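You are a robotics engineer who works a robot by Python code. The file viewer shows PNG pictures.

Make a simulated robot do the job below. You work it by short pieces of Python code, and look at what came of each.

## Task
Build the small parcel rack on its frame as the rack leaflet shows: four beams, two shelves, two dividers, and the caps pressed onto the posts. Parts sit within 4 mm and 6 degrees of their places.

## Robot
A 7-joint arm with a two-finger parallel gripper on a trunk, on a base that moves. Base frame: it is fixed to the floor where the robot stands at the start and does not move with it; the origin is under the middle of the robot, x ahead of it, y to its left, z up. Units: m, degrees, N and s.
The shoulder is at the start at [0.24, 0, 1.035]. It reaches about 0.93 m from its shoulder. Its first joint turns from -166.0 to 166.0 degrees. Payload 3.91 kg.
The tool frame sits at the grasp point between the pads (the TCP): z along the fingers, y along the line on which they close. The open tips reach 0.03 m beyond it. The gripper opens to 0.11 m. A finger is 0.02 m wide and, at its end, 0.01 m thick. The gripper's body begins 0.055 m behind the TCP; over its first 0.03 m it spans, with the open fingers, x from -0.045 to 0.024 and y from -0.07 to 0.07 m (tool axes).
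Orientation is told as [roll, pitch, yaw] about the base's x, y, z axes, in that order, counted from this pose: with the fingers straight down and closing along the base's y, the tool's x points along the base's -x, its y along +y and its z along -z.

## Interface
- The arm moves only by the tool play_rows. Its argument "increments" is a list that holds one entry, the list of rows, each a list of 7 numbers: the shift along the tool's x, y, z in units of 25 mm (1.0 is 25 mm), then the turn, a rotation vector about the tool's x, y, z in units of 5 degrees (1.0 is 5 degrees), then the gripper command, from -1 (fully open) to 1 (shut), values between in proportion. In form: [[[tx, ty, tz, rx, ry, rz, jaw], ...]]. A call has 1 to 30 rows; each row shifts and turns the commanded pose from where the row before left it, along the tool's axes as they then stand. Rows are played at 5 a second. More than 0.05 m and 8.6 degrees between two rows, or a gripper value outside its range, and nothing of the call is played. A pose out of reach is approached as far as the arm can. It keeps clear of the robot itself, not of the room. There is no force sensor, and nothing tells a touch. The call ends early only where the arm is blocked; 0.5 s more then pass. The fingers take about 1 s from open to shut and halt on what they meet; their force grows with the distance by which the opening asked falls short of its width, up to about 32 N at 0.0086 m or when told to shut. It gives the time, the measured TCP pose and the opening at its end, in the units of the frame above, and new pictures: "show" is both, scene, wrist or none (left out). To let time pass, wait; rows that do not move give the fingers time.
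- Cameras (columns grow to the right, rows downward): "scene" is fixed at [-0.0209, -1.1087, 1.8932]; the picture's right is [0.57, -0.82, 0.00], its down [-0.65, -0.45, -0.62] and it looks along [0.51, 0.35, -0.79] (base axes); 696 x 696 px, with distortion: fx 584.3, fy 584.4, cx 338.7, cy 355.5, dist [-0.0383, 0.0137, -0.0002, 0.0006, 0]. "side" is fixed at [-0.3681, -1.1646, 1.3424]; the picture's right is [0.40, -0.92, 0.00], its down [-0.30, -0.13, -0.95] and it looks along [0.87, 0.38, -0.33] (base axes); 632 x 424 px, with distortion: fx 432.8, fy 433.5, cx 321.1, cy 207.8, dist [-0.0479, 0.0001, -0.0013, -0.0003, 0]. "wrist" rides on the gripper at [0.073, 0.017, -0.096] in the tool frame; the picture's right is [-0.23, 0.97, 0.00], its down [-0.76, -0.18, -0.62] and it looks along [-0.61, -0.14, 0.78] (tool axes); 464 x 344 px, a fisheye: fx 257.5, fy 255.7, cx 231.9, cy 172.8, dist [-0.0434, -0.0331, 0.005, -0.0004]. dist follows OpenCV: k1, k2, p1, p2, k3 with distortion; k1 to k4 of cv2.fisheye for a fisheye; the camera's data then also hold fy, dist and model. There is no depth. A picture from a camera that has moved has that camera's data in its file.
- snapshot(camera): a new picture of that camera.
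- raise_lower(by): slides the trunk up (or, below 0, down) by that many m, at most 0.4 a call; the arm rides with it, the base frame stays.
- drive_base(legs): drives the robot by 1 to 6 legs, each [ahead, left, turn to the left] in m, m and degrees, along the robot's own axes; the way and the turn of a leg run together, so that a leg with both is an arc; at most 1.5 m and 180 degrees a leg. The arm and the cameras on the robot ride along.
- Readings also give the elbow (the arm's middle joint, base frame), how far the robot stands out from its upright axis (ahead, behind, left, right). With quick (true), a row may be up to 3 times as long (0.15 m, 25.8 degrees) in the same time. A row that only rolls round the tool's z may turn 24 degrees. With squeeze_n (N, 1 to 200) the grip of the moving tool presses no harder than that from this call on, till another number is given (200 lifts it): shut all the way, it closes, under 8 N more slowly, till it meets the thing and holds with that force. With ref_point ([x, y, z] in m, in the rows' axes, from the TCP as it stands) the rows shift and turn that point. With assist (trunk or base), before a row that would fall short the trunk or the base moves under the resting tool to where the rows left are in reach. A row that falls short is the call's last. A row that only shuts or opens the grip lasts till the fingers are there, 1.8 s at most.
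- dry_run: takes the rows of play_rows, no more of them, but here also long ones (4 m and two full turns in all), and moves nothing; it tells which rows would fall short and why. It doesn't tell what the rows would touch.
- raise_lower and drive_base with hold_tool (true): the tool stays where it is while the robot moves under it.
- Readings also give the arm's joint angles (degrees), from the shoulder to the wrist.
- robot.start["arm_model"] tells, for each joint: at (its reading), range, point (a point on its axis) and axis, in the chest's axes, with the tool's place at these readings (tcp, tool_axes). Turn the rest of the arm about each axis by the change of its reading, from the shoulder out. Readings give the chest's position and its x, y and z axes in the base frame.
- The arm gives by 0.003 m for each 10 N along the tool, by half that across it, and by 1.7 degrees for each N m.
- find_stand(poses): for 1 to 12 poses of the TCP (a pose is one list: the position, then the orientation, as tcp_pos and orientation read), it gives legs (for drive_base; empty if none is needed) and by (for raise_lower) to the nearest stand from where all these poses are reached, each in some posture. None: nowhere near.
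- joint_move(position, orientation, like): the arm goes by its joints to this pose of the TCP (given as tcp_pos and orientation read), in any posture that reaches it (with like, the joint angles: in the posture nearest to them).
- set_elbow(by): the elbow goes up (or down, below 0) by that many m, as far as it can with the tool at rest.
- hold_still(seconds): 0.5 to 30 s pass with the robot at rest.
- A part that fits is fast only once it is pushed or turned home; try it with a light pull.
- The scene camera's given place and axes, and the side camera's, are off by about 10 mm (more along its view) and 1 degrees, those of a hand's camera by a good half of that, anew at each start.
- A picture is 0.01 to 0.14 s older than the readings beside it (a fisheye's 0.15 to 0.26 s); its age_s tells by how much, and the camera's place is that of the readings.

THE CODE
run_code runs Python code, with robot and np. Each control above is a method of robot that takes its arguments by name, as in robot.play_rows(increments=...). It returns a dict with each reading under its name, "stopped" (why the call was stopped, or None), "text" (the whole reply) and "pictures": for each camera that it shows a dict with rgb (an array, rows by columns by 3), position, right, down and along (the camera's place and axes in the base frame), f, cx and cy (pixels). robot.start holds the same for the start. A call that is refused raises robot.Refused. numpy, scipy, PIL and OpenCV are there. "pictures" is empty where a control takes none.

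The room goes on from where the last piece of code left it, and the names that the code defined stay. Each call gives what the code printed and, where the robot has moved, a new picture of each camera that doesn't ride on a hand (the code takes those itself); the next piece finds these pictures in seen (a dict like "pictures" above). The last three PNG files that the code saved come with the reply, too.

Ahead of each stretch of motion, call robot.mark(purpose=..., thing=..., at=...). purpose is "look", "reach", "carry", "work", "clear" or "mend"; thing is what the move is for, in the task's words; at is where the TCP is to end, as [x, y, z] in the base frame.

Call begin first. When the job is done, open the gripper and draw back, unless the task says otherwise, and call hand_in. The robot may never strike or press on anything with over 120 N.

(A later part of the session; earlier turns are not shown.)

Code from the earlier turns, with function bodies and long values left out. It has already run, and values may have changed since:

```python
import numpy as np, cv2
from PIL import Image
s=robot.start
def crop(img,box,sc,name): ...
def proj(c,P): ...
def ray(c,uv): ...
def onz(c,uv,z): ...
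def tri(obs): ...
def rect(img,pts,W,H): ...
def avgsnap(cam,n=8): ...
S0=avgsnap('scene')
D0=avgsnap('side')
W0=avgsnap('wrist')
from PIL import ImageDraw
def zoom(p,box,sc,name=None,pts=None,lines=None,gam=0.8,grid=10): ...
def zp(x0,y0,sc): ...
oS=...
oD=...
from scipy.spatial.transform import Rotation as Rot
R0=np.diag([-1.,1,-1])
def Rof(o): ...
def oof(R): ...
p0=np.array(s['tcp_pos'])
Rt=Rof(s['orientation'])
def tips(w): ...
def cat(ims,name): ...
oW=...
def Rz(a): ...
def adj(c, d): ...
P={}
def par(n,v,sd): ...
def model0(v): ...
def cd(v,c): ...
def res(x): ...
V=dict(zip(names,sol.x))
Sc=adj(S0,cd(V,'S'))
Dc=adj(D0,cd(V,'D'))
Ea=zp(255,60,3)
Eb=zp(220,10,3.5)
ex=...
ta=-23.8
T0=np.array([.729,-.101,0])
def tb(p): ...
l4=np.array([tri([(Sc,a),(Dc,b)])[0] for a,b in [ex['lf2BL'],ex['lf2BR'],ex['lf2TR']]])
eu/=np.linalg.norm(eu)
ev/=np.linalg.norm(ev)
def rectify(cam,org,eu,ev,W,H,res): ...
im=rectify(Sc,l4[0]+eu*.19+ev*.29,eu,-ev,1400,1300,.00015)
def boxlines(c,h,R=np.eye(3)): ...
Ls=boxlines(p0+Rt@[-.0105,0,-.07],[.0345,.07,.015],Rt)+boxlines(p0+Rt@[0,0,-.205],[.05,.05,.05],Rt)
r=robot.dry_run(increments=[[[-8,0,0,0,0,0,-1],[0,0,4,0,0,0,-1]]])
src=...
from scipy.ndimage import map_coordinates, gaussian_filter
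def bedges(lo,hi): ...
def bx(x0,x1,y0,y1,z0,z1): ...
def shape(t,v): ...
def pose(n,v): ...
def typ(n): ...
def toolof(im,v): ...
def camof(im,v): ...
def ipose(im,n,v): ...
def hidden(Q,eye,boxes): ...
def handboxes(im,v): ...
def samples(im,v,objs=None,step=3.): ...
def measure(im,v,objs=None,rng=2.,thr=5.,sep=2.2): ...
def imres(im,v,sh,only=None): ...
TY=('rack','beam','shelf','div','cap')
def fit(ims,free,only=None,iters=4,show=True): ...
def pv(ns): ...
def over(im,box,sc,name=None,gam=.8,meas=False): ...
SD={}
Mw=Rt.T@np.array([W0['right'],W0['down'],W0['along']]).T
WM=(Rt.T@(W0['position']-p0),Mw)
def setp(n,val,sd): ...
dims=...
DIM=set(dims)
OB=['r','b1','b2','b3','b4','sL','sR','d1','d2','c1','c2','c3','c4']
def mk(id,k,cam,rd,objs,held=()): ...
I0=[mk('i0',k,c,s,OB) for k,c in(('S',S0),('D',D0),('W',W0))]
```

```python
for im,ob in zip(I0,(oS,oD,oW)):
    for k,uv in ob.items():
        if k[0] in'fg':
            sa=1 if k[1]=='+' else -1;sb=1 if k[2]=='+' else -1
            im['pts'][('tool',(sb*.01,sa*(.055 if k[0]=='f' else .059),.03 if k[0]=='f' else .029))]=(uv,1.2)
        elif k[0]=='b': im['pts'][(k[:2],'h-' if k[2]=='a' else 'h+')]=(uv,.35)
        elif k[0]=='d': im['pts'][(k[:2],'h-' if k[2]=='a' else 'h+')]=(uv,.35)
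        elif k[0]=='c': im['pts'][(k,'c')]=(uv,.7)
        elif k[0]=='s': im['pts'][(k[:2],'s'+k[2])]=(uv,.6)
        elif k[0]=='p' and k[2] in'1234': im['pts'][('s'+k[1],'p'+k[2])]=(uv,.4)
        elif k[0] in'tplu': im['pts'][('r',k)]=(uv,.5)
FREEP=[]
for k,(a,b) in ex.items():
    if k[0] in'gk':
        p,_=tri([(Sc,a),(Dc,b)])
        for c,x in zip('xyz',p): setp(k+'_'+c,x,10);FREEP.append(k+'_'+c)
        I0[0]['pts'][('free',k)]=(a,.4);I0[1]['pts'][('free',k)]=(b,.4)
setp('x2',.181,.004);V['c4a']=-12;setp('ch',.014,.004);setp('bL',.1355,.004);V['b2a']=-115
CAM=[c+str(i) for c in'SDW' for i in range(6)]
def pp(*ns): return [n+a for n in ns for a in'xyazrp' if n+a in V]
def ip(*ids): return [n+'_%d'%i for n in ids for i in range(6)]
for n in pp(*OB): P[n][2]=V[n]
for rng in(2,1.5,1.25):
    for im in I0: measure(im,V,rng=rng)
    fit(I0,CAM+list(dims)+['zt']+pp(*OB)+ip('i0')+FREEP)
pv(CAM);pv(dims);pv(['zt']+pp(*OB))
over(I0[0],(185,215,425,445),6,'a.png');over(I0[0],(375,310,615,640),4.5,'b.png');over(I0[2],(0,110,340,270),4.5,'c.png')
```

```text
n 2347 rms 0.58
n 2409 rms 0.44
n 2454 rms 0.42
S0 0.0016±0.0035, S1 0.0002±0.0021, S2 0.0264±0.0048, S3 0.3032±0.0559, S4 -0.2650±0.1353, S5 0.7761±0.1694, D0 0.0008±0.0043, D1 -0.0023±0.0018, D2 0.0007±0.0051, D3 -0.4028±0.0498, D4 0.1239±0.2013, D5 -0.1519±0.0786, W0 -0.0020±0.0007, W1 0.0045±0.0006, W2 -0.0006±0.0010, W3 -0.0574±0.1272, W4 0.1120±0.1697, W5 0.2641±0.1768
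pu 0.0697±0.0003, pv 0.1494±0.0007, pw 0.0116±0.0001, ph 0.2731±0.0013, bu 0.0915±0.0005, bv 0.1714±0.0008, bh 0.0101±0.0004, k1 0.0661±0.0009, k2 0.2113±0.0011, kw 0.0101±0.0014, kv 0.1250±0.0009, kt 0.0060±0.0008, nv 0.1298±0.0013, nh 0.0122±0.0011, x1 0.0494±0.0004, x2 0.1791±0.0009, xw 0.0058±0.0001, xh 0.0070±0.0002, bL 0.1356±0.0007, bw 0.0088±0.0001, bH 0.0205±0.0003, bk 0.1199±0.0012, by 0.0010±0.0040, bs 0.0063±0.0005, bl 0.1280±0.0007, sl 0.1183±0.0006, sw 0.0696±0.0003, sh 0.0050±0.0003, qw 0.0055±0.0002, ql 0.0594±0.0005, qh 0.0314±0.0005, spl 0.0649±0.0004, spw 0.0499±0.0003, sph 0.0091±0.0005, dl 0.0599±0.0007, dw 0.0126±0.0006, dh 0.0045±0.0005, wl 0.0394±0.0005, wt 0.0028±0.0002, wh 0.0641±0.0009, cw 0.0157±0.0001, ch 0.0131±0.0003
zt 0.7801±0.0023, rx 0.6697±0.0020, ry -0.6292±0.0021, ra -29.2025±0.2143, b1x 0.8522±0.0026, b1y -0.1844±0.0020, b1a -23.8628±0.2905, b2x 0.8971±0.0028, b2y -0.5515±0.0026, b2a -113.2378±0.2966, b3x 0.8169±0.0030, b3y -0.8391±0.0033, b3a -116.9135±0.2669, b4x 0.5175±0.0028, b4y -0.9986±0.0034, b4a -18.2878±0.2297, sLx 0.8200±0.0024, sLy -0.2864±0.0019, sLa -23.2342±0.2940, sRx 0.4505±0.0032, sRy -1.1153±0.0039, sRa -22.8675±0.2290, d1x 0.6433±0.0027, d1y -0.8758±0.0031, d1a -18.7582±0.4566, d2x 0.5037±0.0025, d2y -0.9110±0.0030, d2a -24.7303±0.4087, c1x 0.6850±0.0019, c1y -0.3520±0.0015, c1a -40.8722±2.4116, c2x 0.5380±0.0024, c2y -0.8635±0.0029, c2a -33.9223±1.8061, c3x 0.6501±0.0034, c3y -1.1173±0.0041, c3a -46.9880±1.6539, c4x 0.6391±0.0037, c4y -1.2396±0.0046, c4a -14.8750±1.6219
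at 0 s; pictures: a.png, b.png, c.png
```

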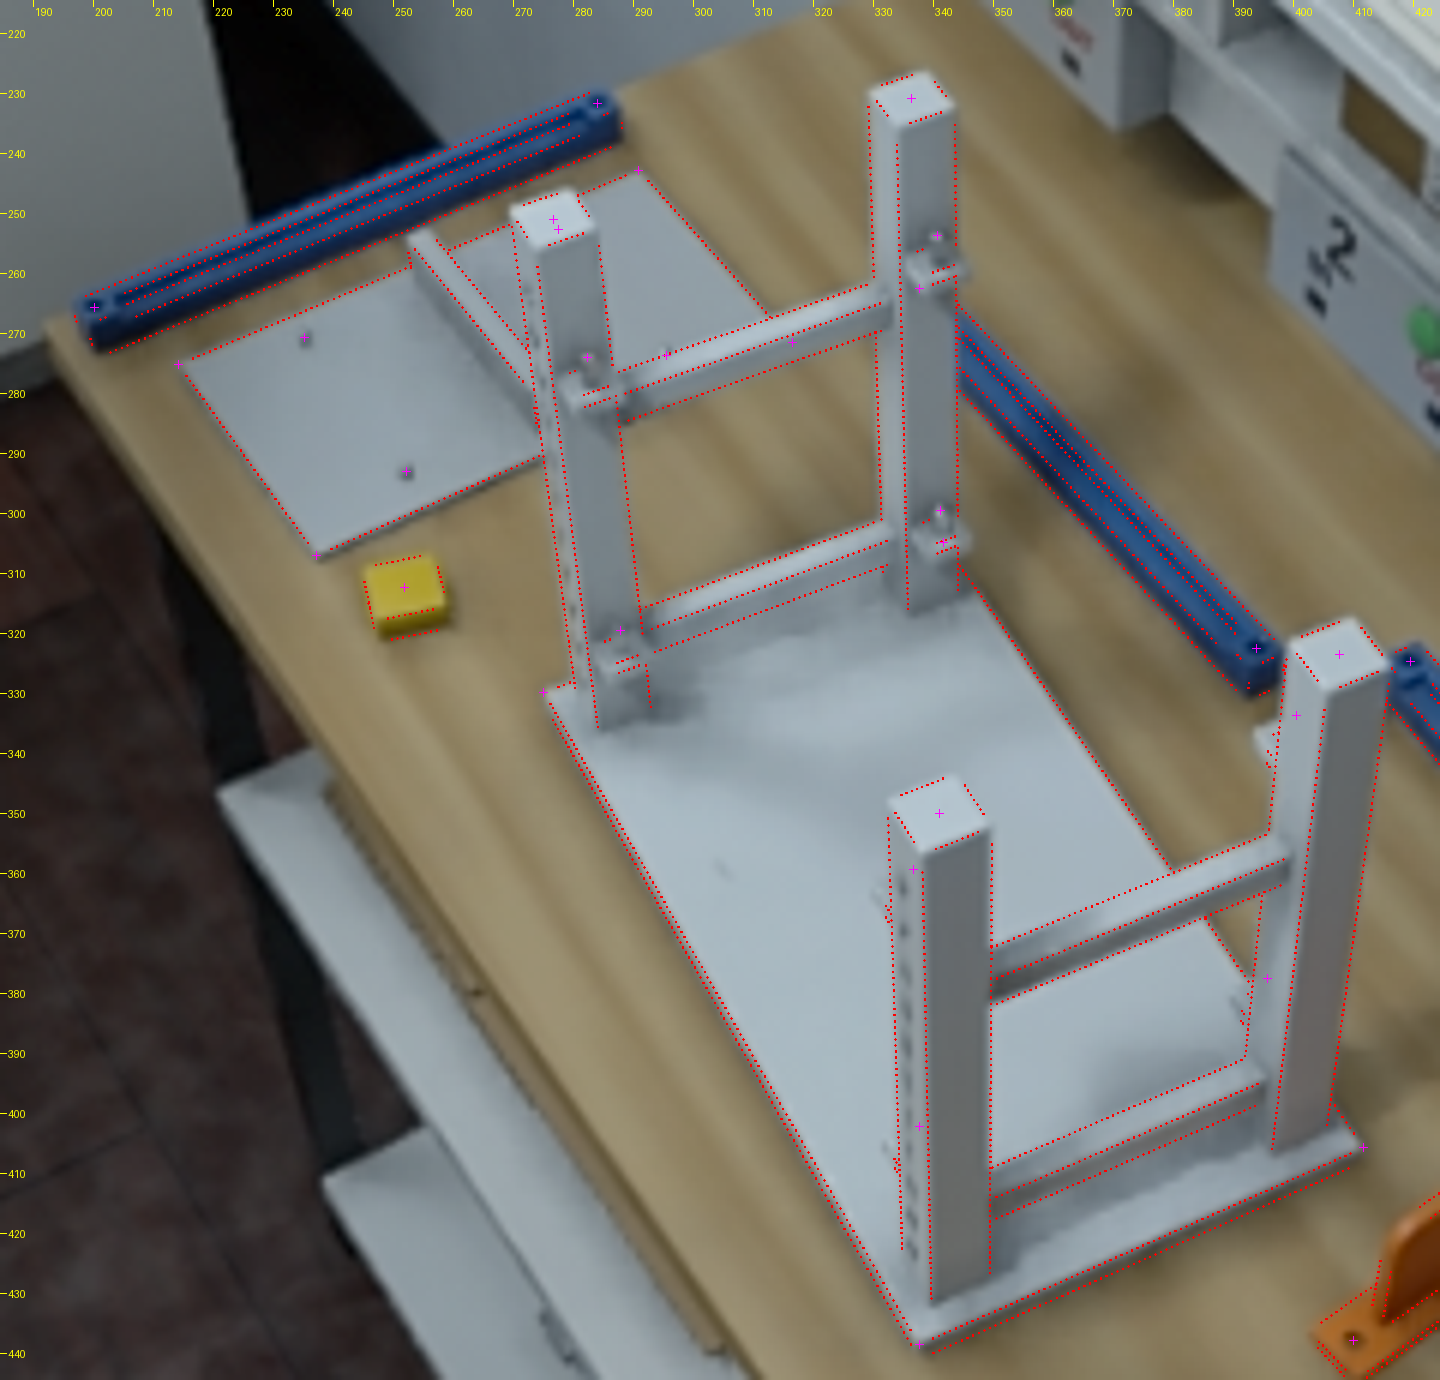

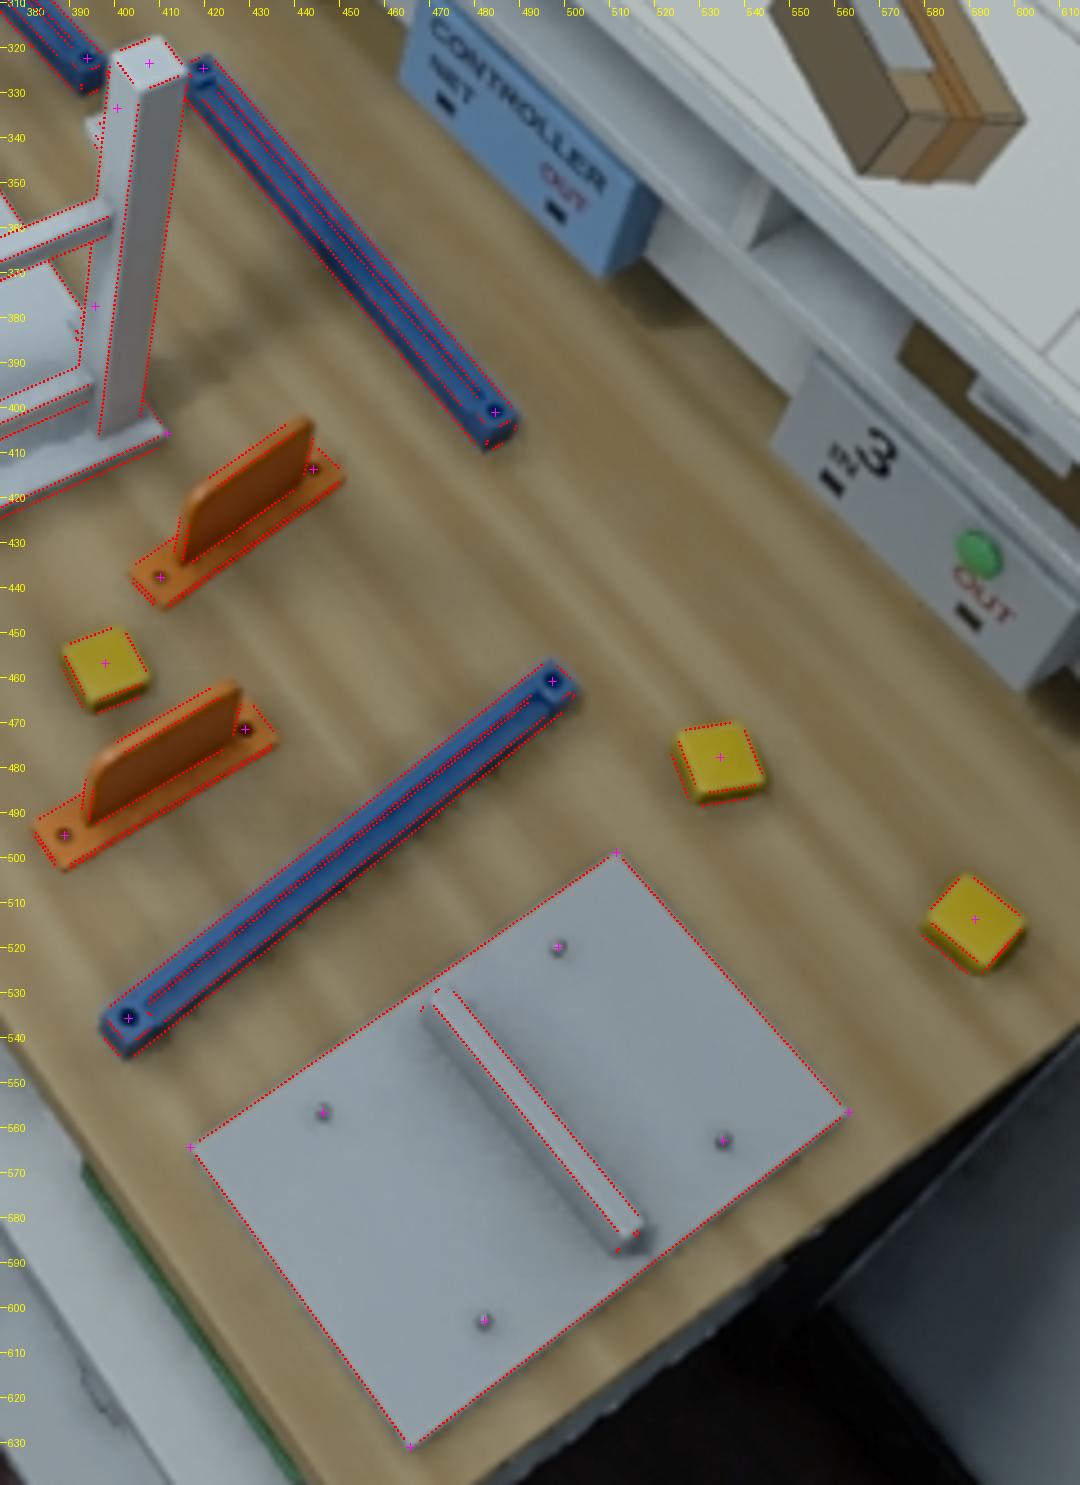

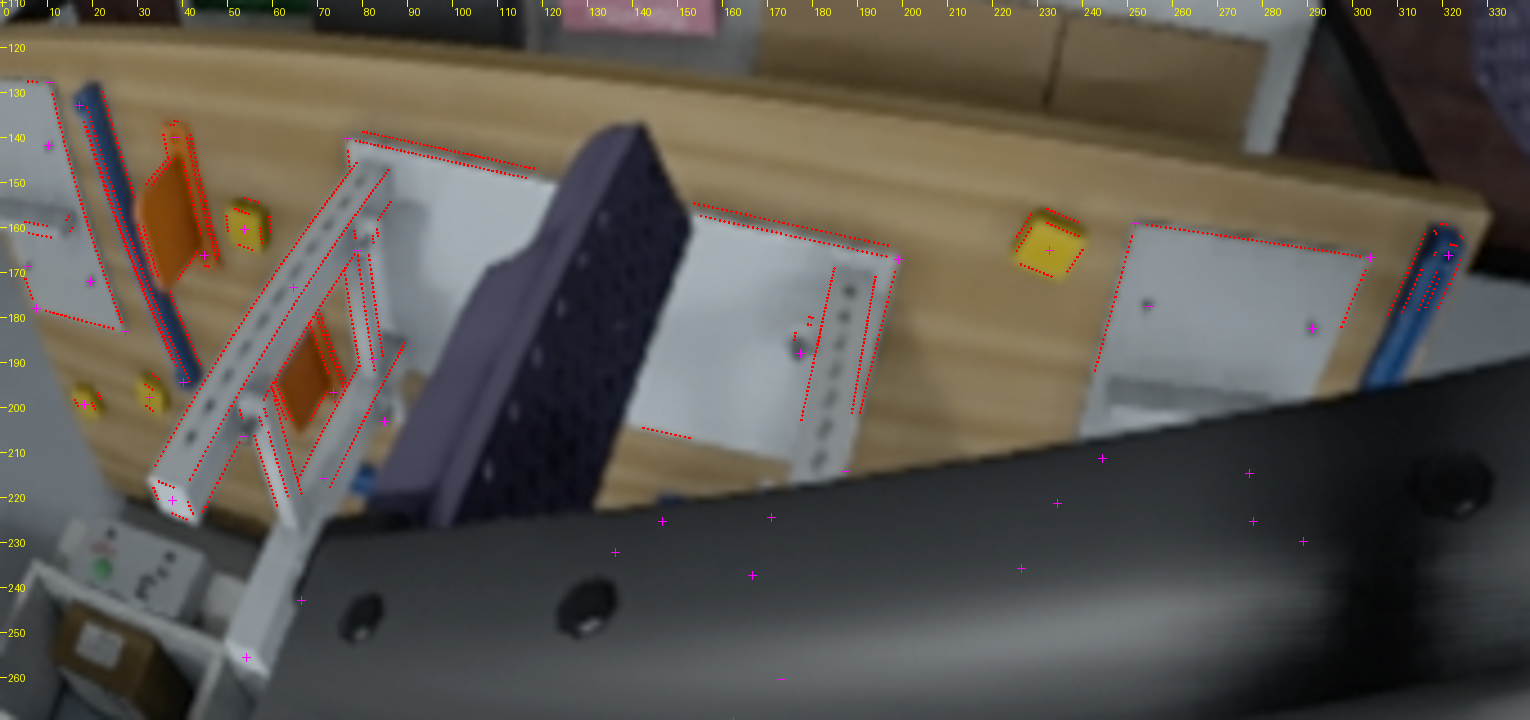

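```python
Sc=camof(I0[0],V);Dc=camof(I0[1],V)
hx={'ctlTL':(Ea(645,738),Eb(573,645)),'ctlBL':(Ea(626,802),Eb(571,720)),'ctlBR':(Ea(766,934),Eb(714,766)),'b2BR':(Ea(538,712),Eb(472,689)),'b3BL':(Ea(874,1046),Eb(833,804)),'b3BR':(Ea(1043,1211),Eb(1020,867)),'ductBR':(Ea(1140,1256),Eb(1113,885)),
'cubR':(Ea(1163,1207),Eb(1119,782)),'cub3':(Ea(860,915),Eb(792,680)),'cub2':(Ea(608,678),Eb(540,612)),'cub1':(Ea(399,487),Eb(340,560)),'ledgeLb':(Ea(35,108),Eb(32,357))}
for k,(a,b) in hx.items():
    p,e=tri([(Sc,a),(Dc,b)]);print(k,tb(p).round(3),e)
for k in OB: print(k,tb([V[k+'x'],V[k+'y'],0])[:2].round(3),round(V[k+'a']-ta,1))
am=s['arm_model'];Q0=np.array(am['at']);AX=np.array(am['axis']);AX/=np.linalg.norm(AX,axis=1)[:,None];PT=np.array(am['point']);RG=np.array(am['range'])
TA=np.array(am['tool_axes']).T;TC=np.array(am['tcp'])
def rod(a,t):
    K=np.array([[0,-a[2],a[1]],[a[2],0,-a[0]],[-a[1],a[0],0]]);return np.eye(3)+np.sin(t)*K+(1-np.cos(t))*K@K
def fk(q,ch):
    R,t=ch;ax=[];pt=[]
    for i in range(7):
        ax.append(R@AX[i]);pt.append(R@PT[i]+t)
        r=rod(AX[i],np.radians(q[i]-Q0[i]));t=t+R@(PT[i]-r@PT[i]);R=R@r
    return R@TA,R@TC+t,np.array(ax),np.array(pt)
def ik(q,R,p,ch,n=60,elb=None):
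    q=np.array(q,float)
    for it in range(n):
        Rc,pc,ax,pt=fk(q,ch);e=np.r_[p-pc,.3*Rot.from_matrix(R@Rc.T).as_rotvec()]
        J=np.r_[np.cross(ax,pc-pt).T,.3*ax.T]
        if elb is not None:
            Je=np.cross(ax,pt[3]-pt)[:,2];Je[3:]=0;J=np.r_[J,.1*Je[None]];e=np.r_[e,.1*(elb-pt[3][2])]
        if np.linalg.norm(e)<2e-5: break
        act=np.ones(7,bool)
        for k in range(3):
            Ja=J*act;dq=np.degrees(Ja.T@np.linalg.solve(Ja@Ja.T+1e-4*np.eye(len(e)),e))
            hit=((q>=RG[:,1]-1e-6)&(dq>0))|((q<=RG[:,0]+1e-6)&(dq<0))
            if not (hit&act).any():break
            act&=~hit
        dq*=min(1,10/max(np.abs(dq).max(),1e-9));q=np.clip(q+dq,RG[:,0],RG[:,1])
    Rc,pc,ax,pt=fk(q,ch)
    return q,np.linalg.norm(np.r_[p-pc,.3*Rot.from_matrix(R@Rc.T).as_rotvec()]),pt
def wb(x,y,z): return Rz(ta)@[x,y,z]+T0
def wr(x,y,z): return Rz(V['ra'])@[x,y,0]+[V['rx'],V['ry'],V['zt']+z]
def chest(x,y,hd,z): return Rz(hd),np.array([x,y,z])+Rz(hd)@[.14,0,0]
def RT(yaw): return Rz(yaw)@R0
ra=V['ra']
def op(n,z): return np.array([V[n+'x'],V[n+'y'],z])
tg={'b1':(op('b1',.812),V['b1a']),'b1up':(op('b1',1.12),V['b1a']),'lowF':(wr(-.07,0,.1),ra+90),'lowB':(wr(.07,0,.1),ra+90),'top':(wr(0,0,.34),ra+90),'b2':(op('b2',.812),67),'b3':(op('b3',.812),63),'b4':(op('b4',.812),V['b4a']),
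'sL':(op('sL',.82),V['sLa']+90),'sR':(op('sR',.82),V['sRa']+90),'shlow':(wr(0,0,.12),ra+180),'d1':(op('d1',.85),V['d1a']),'capFL':(wr(-.07,.15,.33),ra+90),'capFR':(wr(-.07,-.15,.33),ra+90),'c4':(op('c4',.812),75)}
for st in[(-.40,-.55),(-.45,-.45)]:
  b=wb(*st,0);ch=chest(b[0],b[1],ta,1.16);print('stand',st,b)
  for k,(p,y) in tg.items():
    o=[]
    for ez in(1.36,1.25,1.15):
        best=None
        for q1 in(-60,0,60):
            q,e,pt=ik([q1,100,90,80,0,80,0],RT(y),p,ch,elb=ez)
            if best is None or e<best[1]:best=(q,e,pt)
        q,e,pt=best
        o.append('%s e%.3f elb%s'%(q.round().astype(int).tolist(),e,tb(pt[3]).round(2).tolist()))
    print(k,' | '.join(o))
```

```text
ctlTL [ 0.418 -0.62   0.948] [array([-0.9, -0.2]), array([0.7, 0.1])]
ctlBL [ 0.416 -0.621  0.879] [array([0.1, 0. ]), array([-0.1, -0. ])]
ctlBR [ 0.42  -0.77   0.879] [array([-0.1, -0. ]), array([0.1, 0. ])]
b2BR [ 0.416 -0.507  0.878] [array([-1.7, -0.4]), array([1.3, 0.1])]
b3BL [ 0.415 -0.882  0.883] [array([0.2, 0.1]), array([-0.2, -0. ])]
b3BR [ 0.418 -1.029  0.881] [array([0.2, 0.1]), array([-0.1, -0. ])]
ductBR [ 0.449 -1.083  0.876] [array([0.2, 0.1]), array([-0.2, -0. ])]
cubR [ 0.425 -1.081  0.959] [array([0.9, 0.4]), array([-0.7, -0. ])]
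cub3 [ 0.42  -0.832  0.969] [array([0.4, 0.1]), array([-0.3, -0. ])]
cub2 [ 0.421 -0.574  0.967] [array([0.4, 0.1]), array([-0.3, -0. ])]
cub1 [ 0.419 -0.312  0.965] [array([0.1, 0. ]), array([-0.1, -0. ])]
ledgeLb [0.317 0.086 1.139] [array([0., 0.]), array([-0., -0.])]
r [ 0.159 -0.507] -5.4
b1 [ 0.146 -0.027] -0.1
b2 [ 0.336 -0.344] -89.4
b3 [ 0.378 -0.64 ] -93.1
b4 [ 0.169 -0.907] 5.5
sL [ 0.158 -0.133] 0.6
sR [ 0.154 -1.04 ] 0.9
d1 [ 0.234 -0.743] 5.0
d2 [ 0.121 -0.832] -0.9
c1 [ 0.061 -0.247] -17.1
c2 [ 0.133 -0.775] -10.1
c3 [ 0.338 -0.962] -23.2
c4 [ 0.377 -1.078] 8.9
stand (-0.4, -0.55) [ 0.14106622 -0.4428097   0.        ]
b1 [-80, 113, 147, 93, 79, 34, 172] e0.091 elb[-0.08, -0.21, 1.27] | [-92, 104, 128, 91, 89, 49, 172] e0.092 elb[-0.15, -0.2, 1.23] | [-98, 95, 117, 91, 100, 60, 172] e0.094 elb[-0.18, -0.19, 1.18]
b1up [-102, 87, 66, 87, 94, 115, 172] e0.143 elb[-0.2, -0.19, 1.16] | [-23, 104, -83, 71, -79, 101, -84] e0.000 elb[0.15, -0.38, 1.25] | [-27, 90, -63, 71, -99, 115, -84] e0.000 elb[0.15, -0.36, 1.18]
lowF [-68, 124, 124, 147, 96, 44, 24] e0.006 elb[-0.01, -0.28, 1.35] | [-78, 107, 113, 147, 100, 64, 28] e0.006 elb[-0.05, -0.22, 1.25] | [-84, 90, 107, 147, 104, 81, 31] e0.006 elb[-0.09, -0.2, 1.15]
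lowB [-51, 124, 128, 125, 75, 43, 40] e0.000 elb[0.06, -0.33, 1.34] | [-62, 107, 112, 125, 88, 63, 36] e0.000 elb[0.03, -0.26, 1.25] | [-67, 90, 102, 125, 97, 80, 37] e0.000 elb[0.01, -0.23, 1.15]
top [-85, 122, 72, 131, 55, 81, 46] e0.000 elb[-0.1, -0.26, 1.36] | [-76, 102, 65, 131, 64, 100, 36] e0.000 elb[-0.05, -0.22, 1.25] | [-68, 87, 59, 131, 70, 115, 29] e0.000 elb[0.0, -0.23, 1.16]
b2 [-46, 114, 147, 91, 51, 39, 77] e0.001 elb[0.09, -0.32, 1.28] | [-54, 108, 135, 91, 66, 47, 70] e0.000 elb[0.07, -0.28, 1.25] | [-66, 90, 112, 91, 90, 68, 64] e0.000 elb[0.02, -0.24, 1.15]
b3 [-14, 114, 147, 89, 50, 40, 50] e0.001 elb[0.18, -0.49, 1.28] | [-20, 108, 136, 89, 63, 47, 44] e0.000 elb[0.18, -0.45, 1.25] | [-33, 90, 112, 89, 89, 68, 37] e0.000 elb[0.16, -0.38, 1.15]
b4 [21, 118, 147, 103, 58, 34, 83] e0.001 elb[0.14, -0.69, 1.3] | [9, 108, 130, 103, 77, 48, 75] e0.000 elb[0.18, -0.63, 1.25] | [-2, 90, 112, 103, 94, 69, 73] e0.000 elb[0.2, -0.57, 1.15]
sL [-77, 116, 147, 94, 52, 38, 106] e0.001 elb[-0.07, -0.23, 1.29] | [-87, 108, 131, 94, 70, 49, 97] e0.000 elb[-0.12, -0.2, 1.25] | [-98, 90, 110, 94, 91, 70, 93] e0.000 elb[-0.18, -0.19, 1.15]
sR [36, 111, 147, 80, 46, 45, 3] e0.001 elb[0.11, -0.77, 1.26] | [33, 109, 141, 80, 53, 48, 0] e0.000 elb[0.12, -0.76, 1.25] | [20, 90, 111, 80, 86, 69, -9] e0.000 elb[0.17, -0.7, 1.15]
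shlow [-64, 124, 119, 138, 83, 47, -57] e0.000 elb[0.0, -0.29, 1.35] | [-72, 106, 107, 138, 92, 66, -58] e0.000 elb[-0.02, -0.23, 1.25] | [-76, 89, 100, 138, 98, 84, -56] e0.000 elb[-0.04, -0.21, 1.15]
d1 [-7, 124, 141, 114, 64, 36, 98] e0.000 elb[0.15, -0.53, 1.34] | [-22, 107, 119, 114, 85, 57, 90] e0.000 elb[0.17, -0.44, 1.25] | [-30, 90, 106, 114, 97, 75, 90] e0.000 elb[0.17, -0.4, 1.15]
capFL [-113, 122, 75, 131, 56, 80, 76] e0.000 elb[-0.24, -0.26, 1.36] | [-105, 102, 68, 131, 66, 98, 66] e0.000 elb[-0.22, -0.21, 1.25] | [-97, 86, 60, 131, 72, 115, 59] e0.000 elb[-0.18, -0.19, 1.15]
capFR [-63, 121, 64, 142, 52, 79, 12] e0.000 elb[0.01, -0.3, 1.36] | [-52, 102, 61, 142, 59, 98, 0] e0.000 elb[0.08, -0.29, 1.25] | [-42, 85, 55, 142, 63, 115, -10] e0.000 elb[0.13, -0.33, 1.15]
c4 [41, 84, 147, 12, 34, 72, 34] e0.037 elb[0.09, -0.8, 1.09] | [41, 84, 147, 12, 34, 71, 33] e0.036 elb[0.09, -0.8, 1.09] | [42, 83, 147, 10, 34, 72, 34] e0.037 elb[0.09, -0.8, 1.09]
stand (-0.45, -0.45) [ 0.13567277 -0.33113647  0.        ]
b1 [-92, 95, 115, 93, 93, 64, 172] e0.049 elb[-0.19, -0.09, 1.18] | [-93, 91, 111, 94, 97, 68, 172] e0.043 elb[-0.2, -0.09, 1.15] | [-94, 89, 109, 94, 99, 70, 172] e0.045 elb[-0.2, -0.09, 1.14]
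b1up [-93, 88, 66, 91, 91, 115, 172] e0.060 elb[-0.2, -0.09, 1.16] | [-92, 89, 65, 91, 91, 115, 172] e0.056 elb[-0.19, -0.09, 1.17] | [-91, 89, 65, 93, 91, 115, 172] e0.049 elb[-0.18, -0.09, 1.17]
lowF [-44, 124, 124, 140, 89, 44, 10] e0.000 elb[0.03, -0.26, 1.35] | [-54, 107, 112, 140, 96, 63, 11] e0.000 elb[0.02, -0.19, 1.25] | [-60, 90, 105, 140, 101, 81, 14] e0.000 elb[0.0, -0.16, 1.15]
lowB [-31, 124, 132, 114, 66, 42, 36] e0.000 elb[0.07, -0.31, 1.34] | [-43, 107, 114, 114, 83, 62, 29] e0.000 elb[0.07, -0.24, 1.25] | [-48, 89, 101, 114, 95, 80, 29] e0.000 elb[0.05, -0.2, 1.15]
top [-61, 123, 79, 122, 57, 81, 33] e0.000 elb[-0.04, -0.2, 1.36] | [-55, 102, 69, 122, 68, 100, 24] e0.000 elb[0.02, -0.18, 1.25] | [-48, 88, 61, 123, 75, 115, 19] e0.000 elb[0.05, -0.2, 1.16]
b2 [-34, 113, 147, 86, 49, 42, 68] e0.001 elb[0.09, -0.28, 1.27] | [-39, 109, 138, 86, 60, 47, 62] e0.000 elb[0.08, -0.25, 1.25] | [-52, 91, 112, 86, 88, 68, 55] e0.000 elb[0.04, -0.19, 1.15]
b3 [-1, 106, 147, 69, 44, 49, 52] e0.002 elb[0.14, -0.47, 1.23] | [0, 106, 147, 69, 43, 49, 52] e0.000 elb[0.14, -0.47, 1.23] | [-14, 91, 115, 69, 80, 67, 41] e0.000 elb[0.15, -0.4, 1.15]
b4 [30, 109, 147, 77, 46, 46, 97] e0.001 elb[0.08, -0.64, 1.25] | [30, 109, 147, 76, 46, 46, 97] e0.000 elb[0.08, -0.64, 1.25] | [15, 91, 113, 76, 84, 68, 85] e0.000 elb[0.13, -0.57, 1.15]
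sL [-67, 119, 147, 103, 57, 35, 88] e0.000 elb[-0.06, -0.16, 1.31] | [-80, 108, 128, 103, 77, 50, 78] e0.000 elb[-0.12, -0.11, 1.25] | [-90, 90, 110, 103, 94, 70, 76] e0.000 elb[-0.18, -0.09, 1.15]
sR [48, 95, 147, 39, 38, 63, 19] e0.004 elb[0.02, -0.73, 1.16] | [48, 95, 147, 37, 37, 64, 19] e0.002 elb[0.02, -0.73, 1.16] | [47, 93, 140, 36, 44, 66, 18] e0.000 elb[0.02, -0.73, 1.15]
shlow [-42, 124, 121, 128, 76, 47, -66] e0.000 elb[0.04, -0.27, 1.35] | [-51, 106, 108, 128, 88, 66, -69] e0.000 elb[0.04, -0.2, 1.25] | [-55, 89, 99, 128, 96, 83, -68] e0.000 elb[0.02, -0.17, 1.15]
d1 [9, 120, 147, 94, 47, 40, 109] e0.000 elb[0.11, -0.52, 1.31] | [-4, 108, 125, 94, 71, 55, 97] e0.000 elb[0.14, -0.45, 1.25] | [-13, 90, 105, 94, 91, 75, 93] e0.000 elb[0.15, -0.41, 1.15]
capFL [-93, 122, 75, 131, 56, 80, 56] e0.000 elb[-0.19, -0.15, 1.36] | [-86, 102, 68, 131, 66, 98, 46] e0.000 elb[-0.15, -0.1, 1.25] | [-78, 86, 60, 131, 72, 115, 40] e0.000 elb[-0.11, -0.1, 1.15]
capFR [-38, 123, 77, 128, 57, 80, 5] e0.000 elb[0.05, -0.29, 1.36] | [-32, 102, 69, 128, 67, 98, -5] e0.000 elb[0.1, -0.3, 1.25] | [-24, 86, 61, 128, 74, 115, -11] e0.000 elb[0.13, -0.33, 1.15]
c4 [46, 82, 147, 5, 33, 68, 34] e0.126 elb[0.02, -0.71, 1.08] | [41, 88, 147, 20, 35, 62, 29] e0.127 elb[0.05, -0.7, 1.12] | [44, 84, 147, 10, 34, 65, 32] e0.125 elb[0.03, -0.71, 1.09]
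at 0 s; pictures: none, as the robot has not moved
```

```python
def show(r):
    print({k:r[k] for k in('stopped','t','tcp_pos','orientation','grip_width','joint angles','elbow','chest position','robot x, y, heading','trunk travel left (down, up)') if k in r})
b=wb(-.43,-.22,0);th=np.radians(ta)
d=Rz(-ta/2)@b/(np.sin(th/2)/(th/2))
print(b,d)
robot.mark(purpose='reach',thing='left beam',at=(b+Rz(ta)@p0).round(3).tolist())
r=robot.raise_lower(by=.12,hold_tool=True);show(r)
r=robot.drive_base(legs=[[float(d[0]),float(d[1]),ta]]);show(r);print(r['text'])
RD=r
IM=list(I0)
def grab(id,objs,held=(),cams='SDW',n=4):
    o=[]
    for k in cams:
        im=mk(id,k,avgsnap({'S':'scene','D':'side','W':'wrist'}[k],n),RD,objs,held);o.append(im)
        if k=='W':
            c=im['cam'];print('mount',(im['R'].T@(c['position']-im['p'])).round(4),(im['R'].T@c['right']).round(4),(im['R'].T@c['along']).round(4))
    return o
I1=grab('i1',OB)
over(I1[2],(0,0,464,260),3.2,'a.png')
```

```text
[ 0.24678738 -0.12876665  0.        ] [ 0.26997267 -0.07565347  0.        ]
{'stopped': None, 't': 2.4, 'tcp_pos': [0.3877, -0.2845, 1.1953], 'orientation': [0.0, -0.1, 0.0], 'grip_width': 0.11, 'joint angles': [-6.6, 110.1, 57.4, 123.2, 54.5, 103.5, 53.1], 'elbow': [0.5719, 0.0086, 1.2968], 'chest position': [0.141, -0.0003, 1.1539], 'robot x, y, heading': [-0.0, -0.0015, -0.2], 'trunk travel left (down, up)': [-0.67, 0.012]}
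{'stopped': None, 't': 4.7, 'tcp_pos': [0.483, -0.5451, 1.1954], 'orientation': [0.0, -0.1, -23.9], 'grip_width': 0.11, 'joint angles': [-6.5, 110.2, 57.3, 123.2, 54.4, 103.6, 53.1], 'elbow': [0.7716, -0.3522, 1.2973], 'chest position': [0.3712, -0.1854, 1.1551], 'robot x, y, heading': [0.2454, -0.1321, -24.0], 'trunk travel left (down, up)': [-0.67, 0.013]}
t: 4.7
tcp_pos: [0.483, -0.5451, 1.1954]
orientation: [0.0, -0.1, -23.9]
grip_width: 0.11
joint angles: [-6.5, 110.2, 57.3, 123.2, 54.4, 103.6, 53.1]
elbow: [0.7716, -0.3522, 1.2973]
trunk travel left (down, up): [-0.67, 0.013]
robot x, y, heading: [0.2454, -0.1321, -24.0]
stands out: [0.65, 0.34, 0.34, 0.355]
chest position: [0.3712, -0.1854, 1.1551]
chest axes: [[0.915, -0.4036, -0.0004], [0.4036, 0.915, 0.0003], [0.0002, -0.0004, 1.0]]
mount [ 0.0715  0.0161 -0.0968] [-0.2274  0.9737  0.0013] [-0.6049 -0.1424  0.7835]
at 5 s; pictures: scene, side, a.png
```

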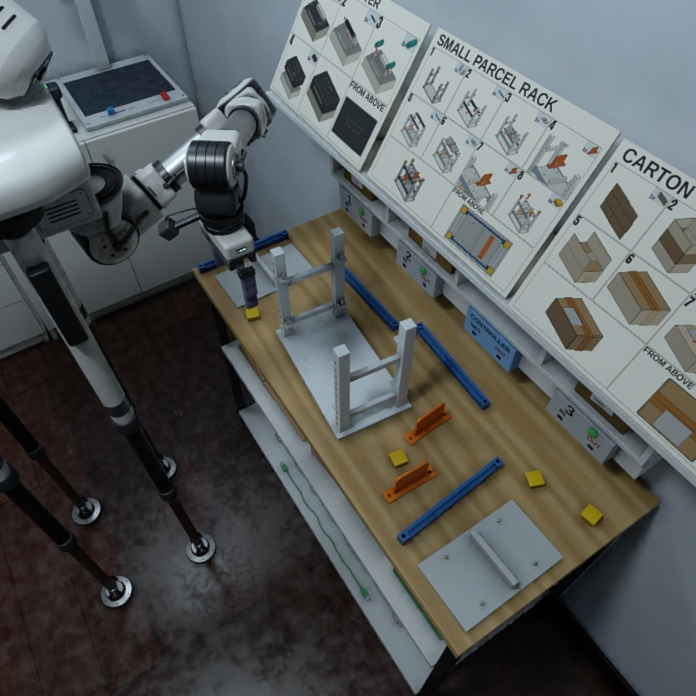

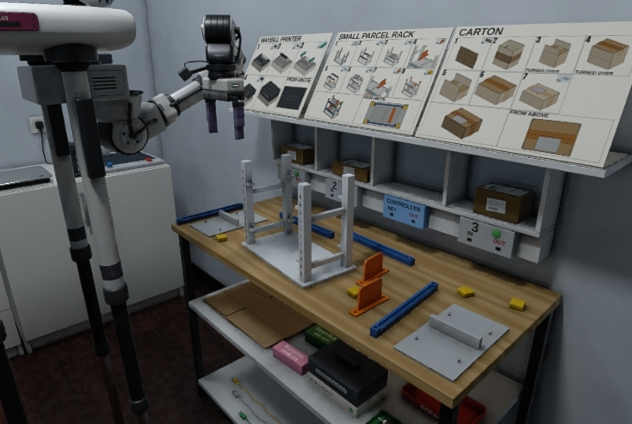

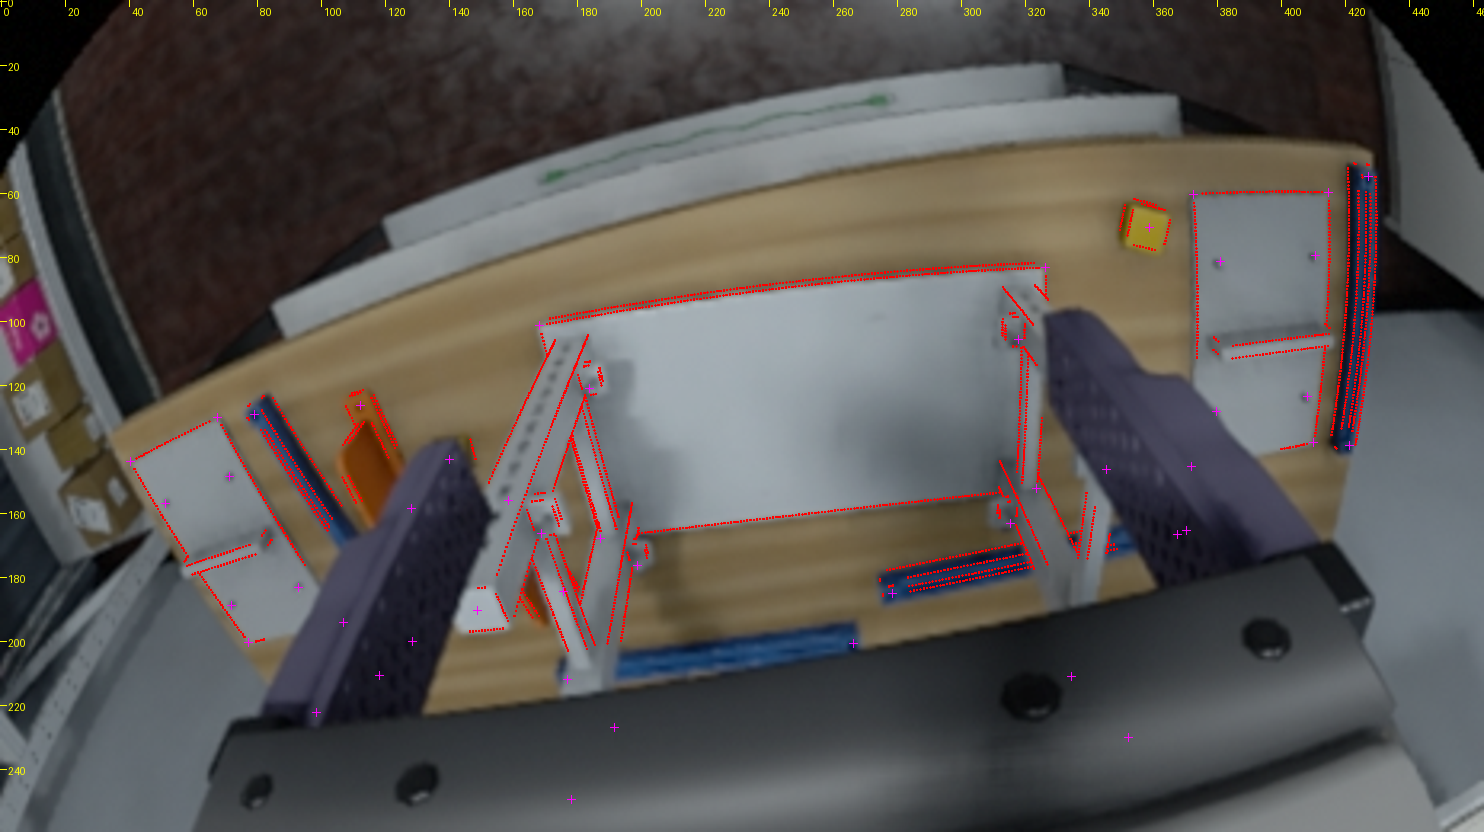

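```python
IM=I0+[I1[2]]
setp('kv',.120,.002)
for n in ip('i0','i1'): P[n][1]=.0007 if int(n[-1])<3 else .1
for rng in(2,1.25):
    measure(I1[2],V,rng=rng)
    for im in I0: measure(im,V,rng=1.25)
    fit(IM,CAM+list(dims)+['zt']+pp(*OB)+ip('i0','i1')+FREEP)
pv(CAM);pv(dims);pv(['zt']+pp('r','b1','b2','sL'));pv(ip('i0','i1'))
over(I1[2],(135,80,355,220),6.5,'a.png');zoom(I1[2]['cam'],(135,80,355,220),6.5,'b.png')
```

```text
n 2893 rms 0.42
n 2919 rms 0.41
S0 0.0038±0.0026, S1 0.0014±0.0015, S2 0.0232±0.0033, S3 0.3476±0.0496, S4 -0.2820±0.1072, S5 0.7581±0.1296, D0 0.0032±0.0033, D1 -0.0013±0.0015, D2 -0.0025±0.0036, D3 -0.3864±0.0475, D4 0.1007±0.1567, D5 -0.1537±0.0634, W0 -0.0020±0.0006, W1 0.0048±0.0005, W2 -0.0014±0.0010, W3 -0.0401±0.0901, W4 0.1952±0.1202, W5 0.2405±0.1375
pu 0.0699±0.0003, pv 0.1501±0.0005, pw 0.0117±0.0001, ph 0.2741±0.0010, bu 0.0919±0.0004, bv 0.1720±0.0006, bh 0.0102±0.0004, k1 0.0664±0.0007, k2 0.2118±0.0009, kw 0.0100±0.0004, kv 0.1200±0.0020, kt 0.0070±0.0040, nv 0.1304±0.0012, nh 0.0126±0.0011, x1 0.0497±0.0004, x2 0.1799±0.0007, xw 0.0058±0.0001, xh 0.0070±0.0002, bL 0.1362±0.0005, bw 0.0089±0.0001, bH 0.0203±0.0003, bk 0.1204±0.0011, by 0.0007±0.0011, bs 0.0063±0.0004, bl 0.1286±0.0006, sl 0.1188±0.0004, sw 0.0699±0.0003, sh 0.0049±0.0003, qw 0.0055±0.0002, ql 0.0597±0.0004, qh 0.0313±0.0005, spl 0.0652±0.0004, spw 0.0501±0.0003, sph 0.0090±0.0005, dl 0.0601±0.0007, dw 0.0126±0.0005, dh 0.0045±0.0005, wl 0.0393±0.0005, wt 0.0028±0.0002, wh 0.0643±0.0009, cw 0.0157±0.0001, ch 0.0132±0.0003
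zt 0.7782±0.0019, rx 0.6715±0.0014, ry -0.6301±0.0013, ra -29.1934±0.1641, b1x 0.8551±0.0021, b1y -0.1828±0.0017, b1a -23.7964±0.2331, b2x 0.9002±0.0020, b2y -0.5518±0.0017, b2a -113.2274±0.2577, sLx 0.8228±0.0019, sLy -0.2854±0.0015, sLa -23.1799±0.2355
i0_0 0.0001±0.0006, i0_1 -0.0001±0.0006, i0_2 -0.0000±0.0006, i0_3 0.0286±0.0740, i0_4 -0.0260±0.0789, i0_5 -0.0313±0.0733, i1_0 -0.0002±0.0006, i1_1 0.0002±0.0006, i1_2 0.0001±0.0006, i1_3 0.0157±0.0755, i1_4 0.0249±0.0770, i1_5 0.0313±0.0745
at 5 s; pictures: a.png, b.png
```

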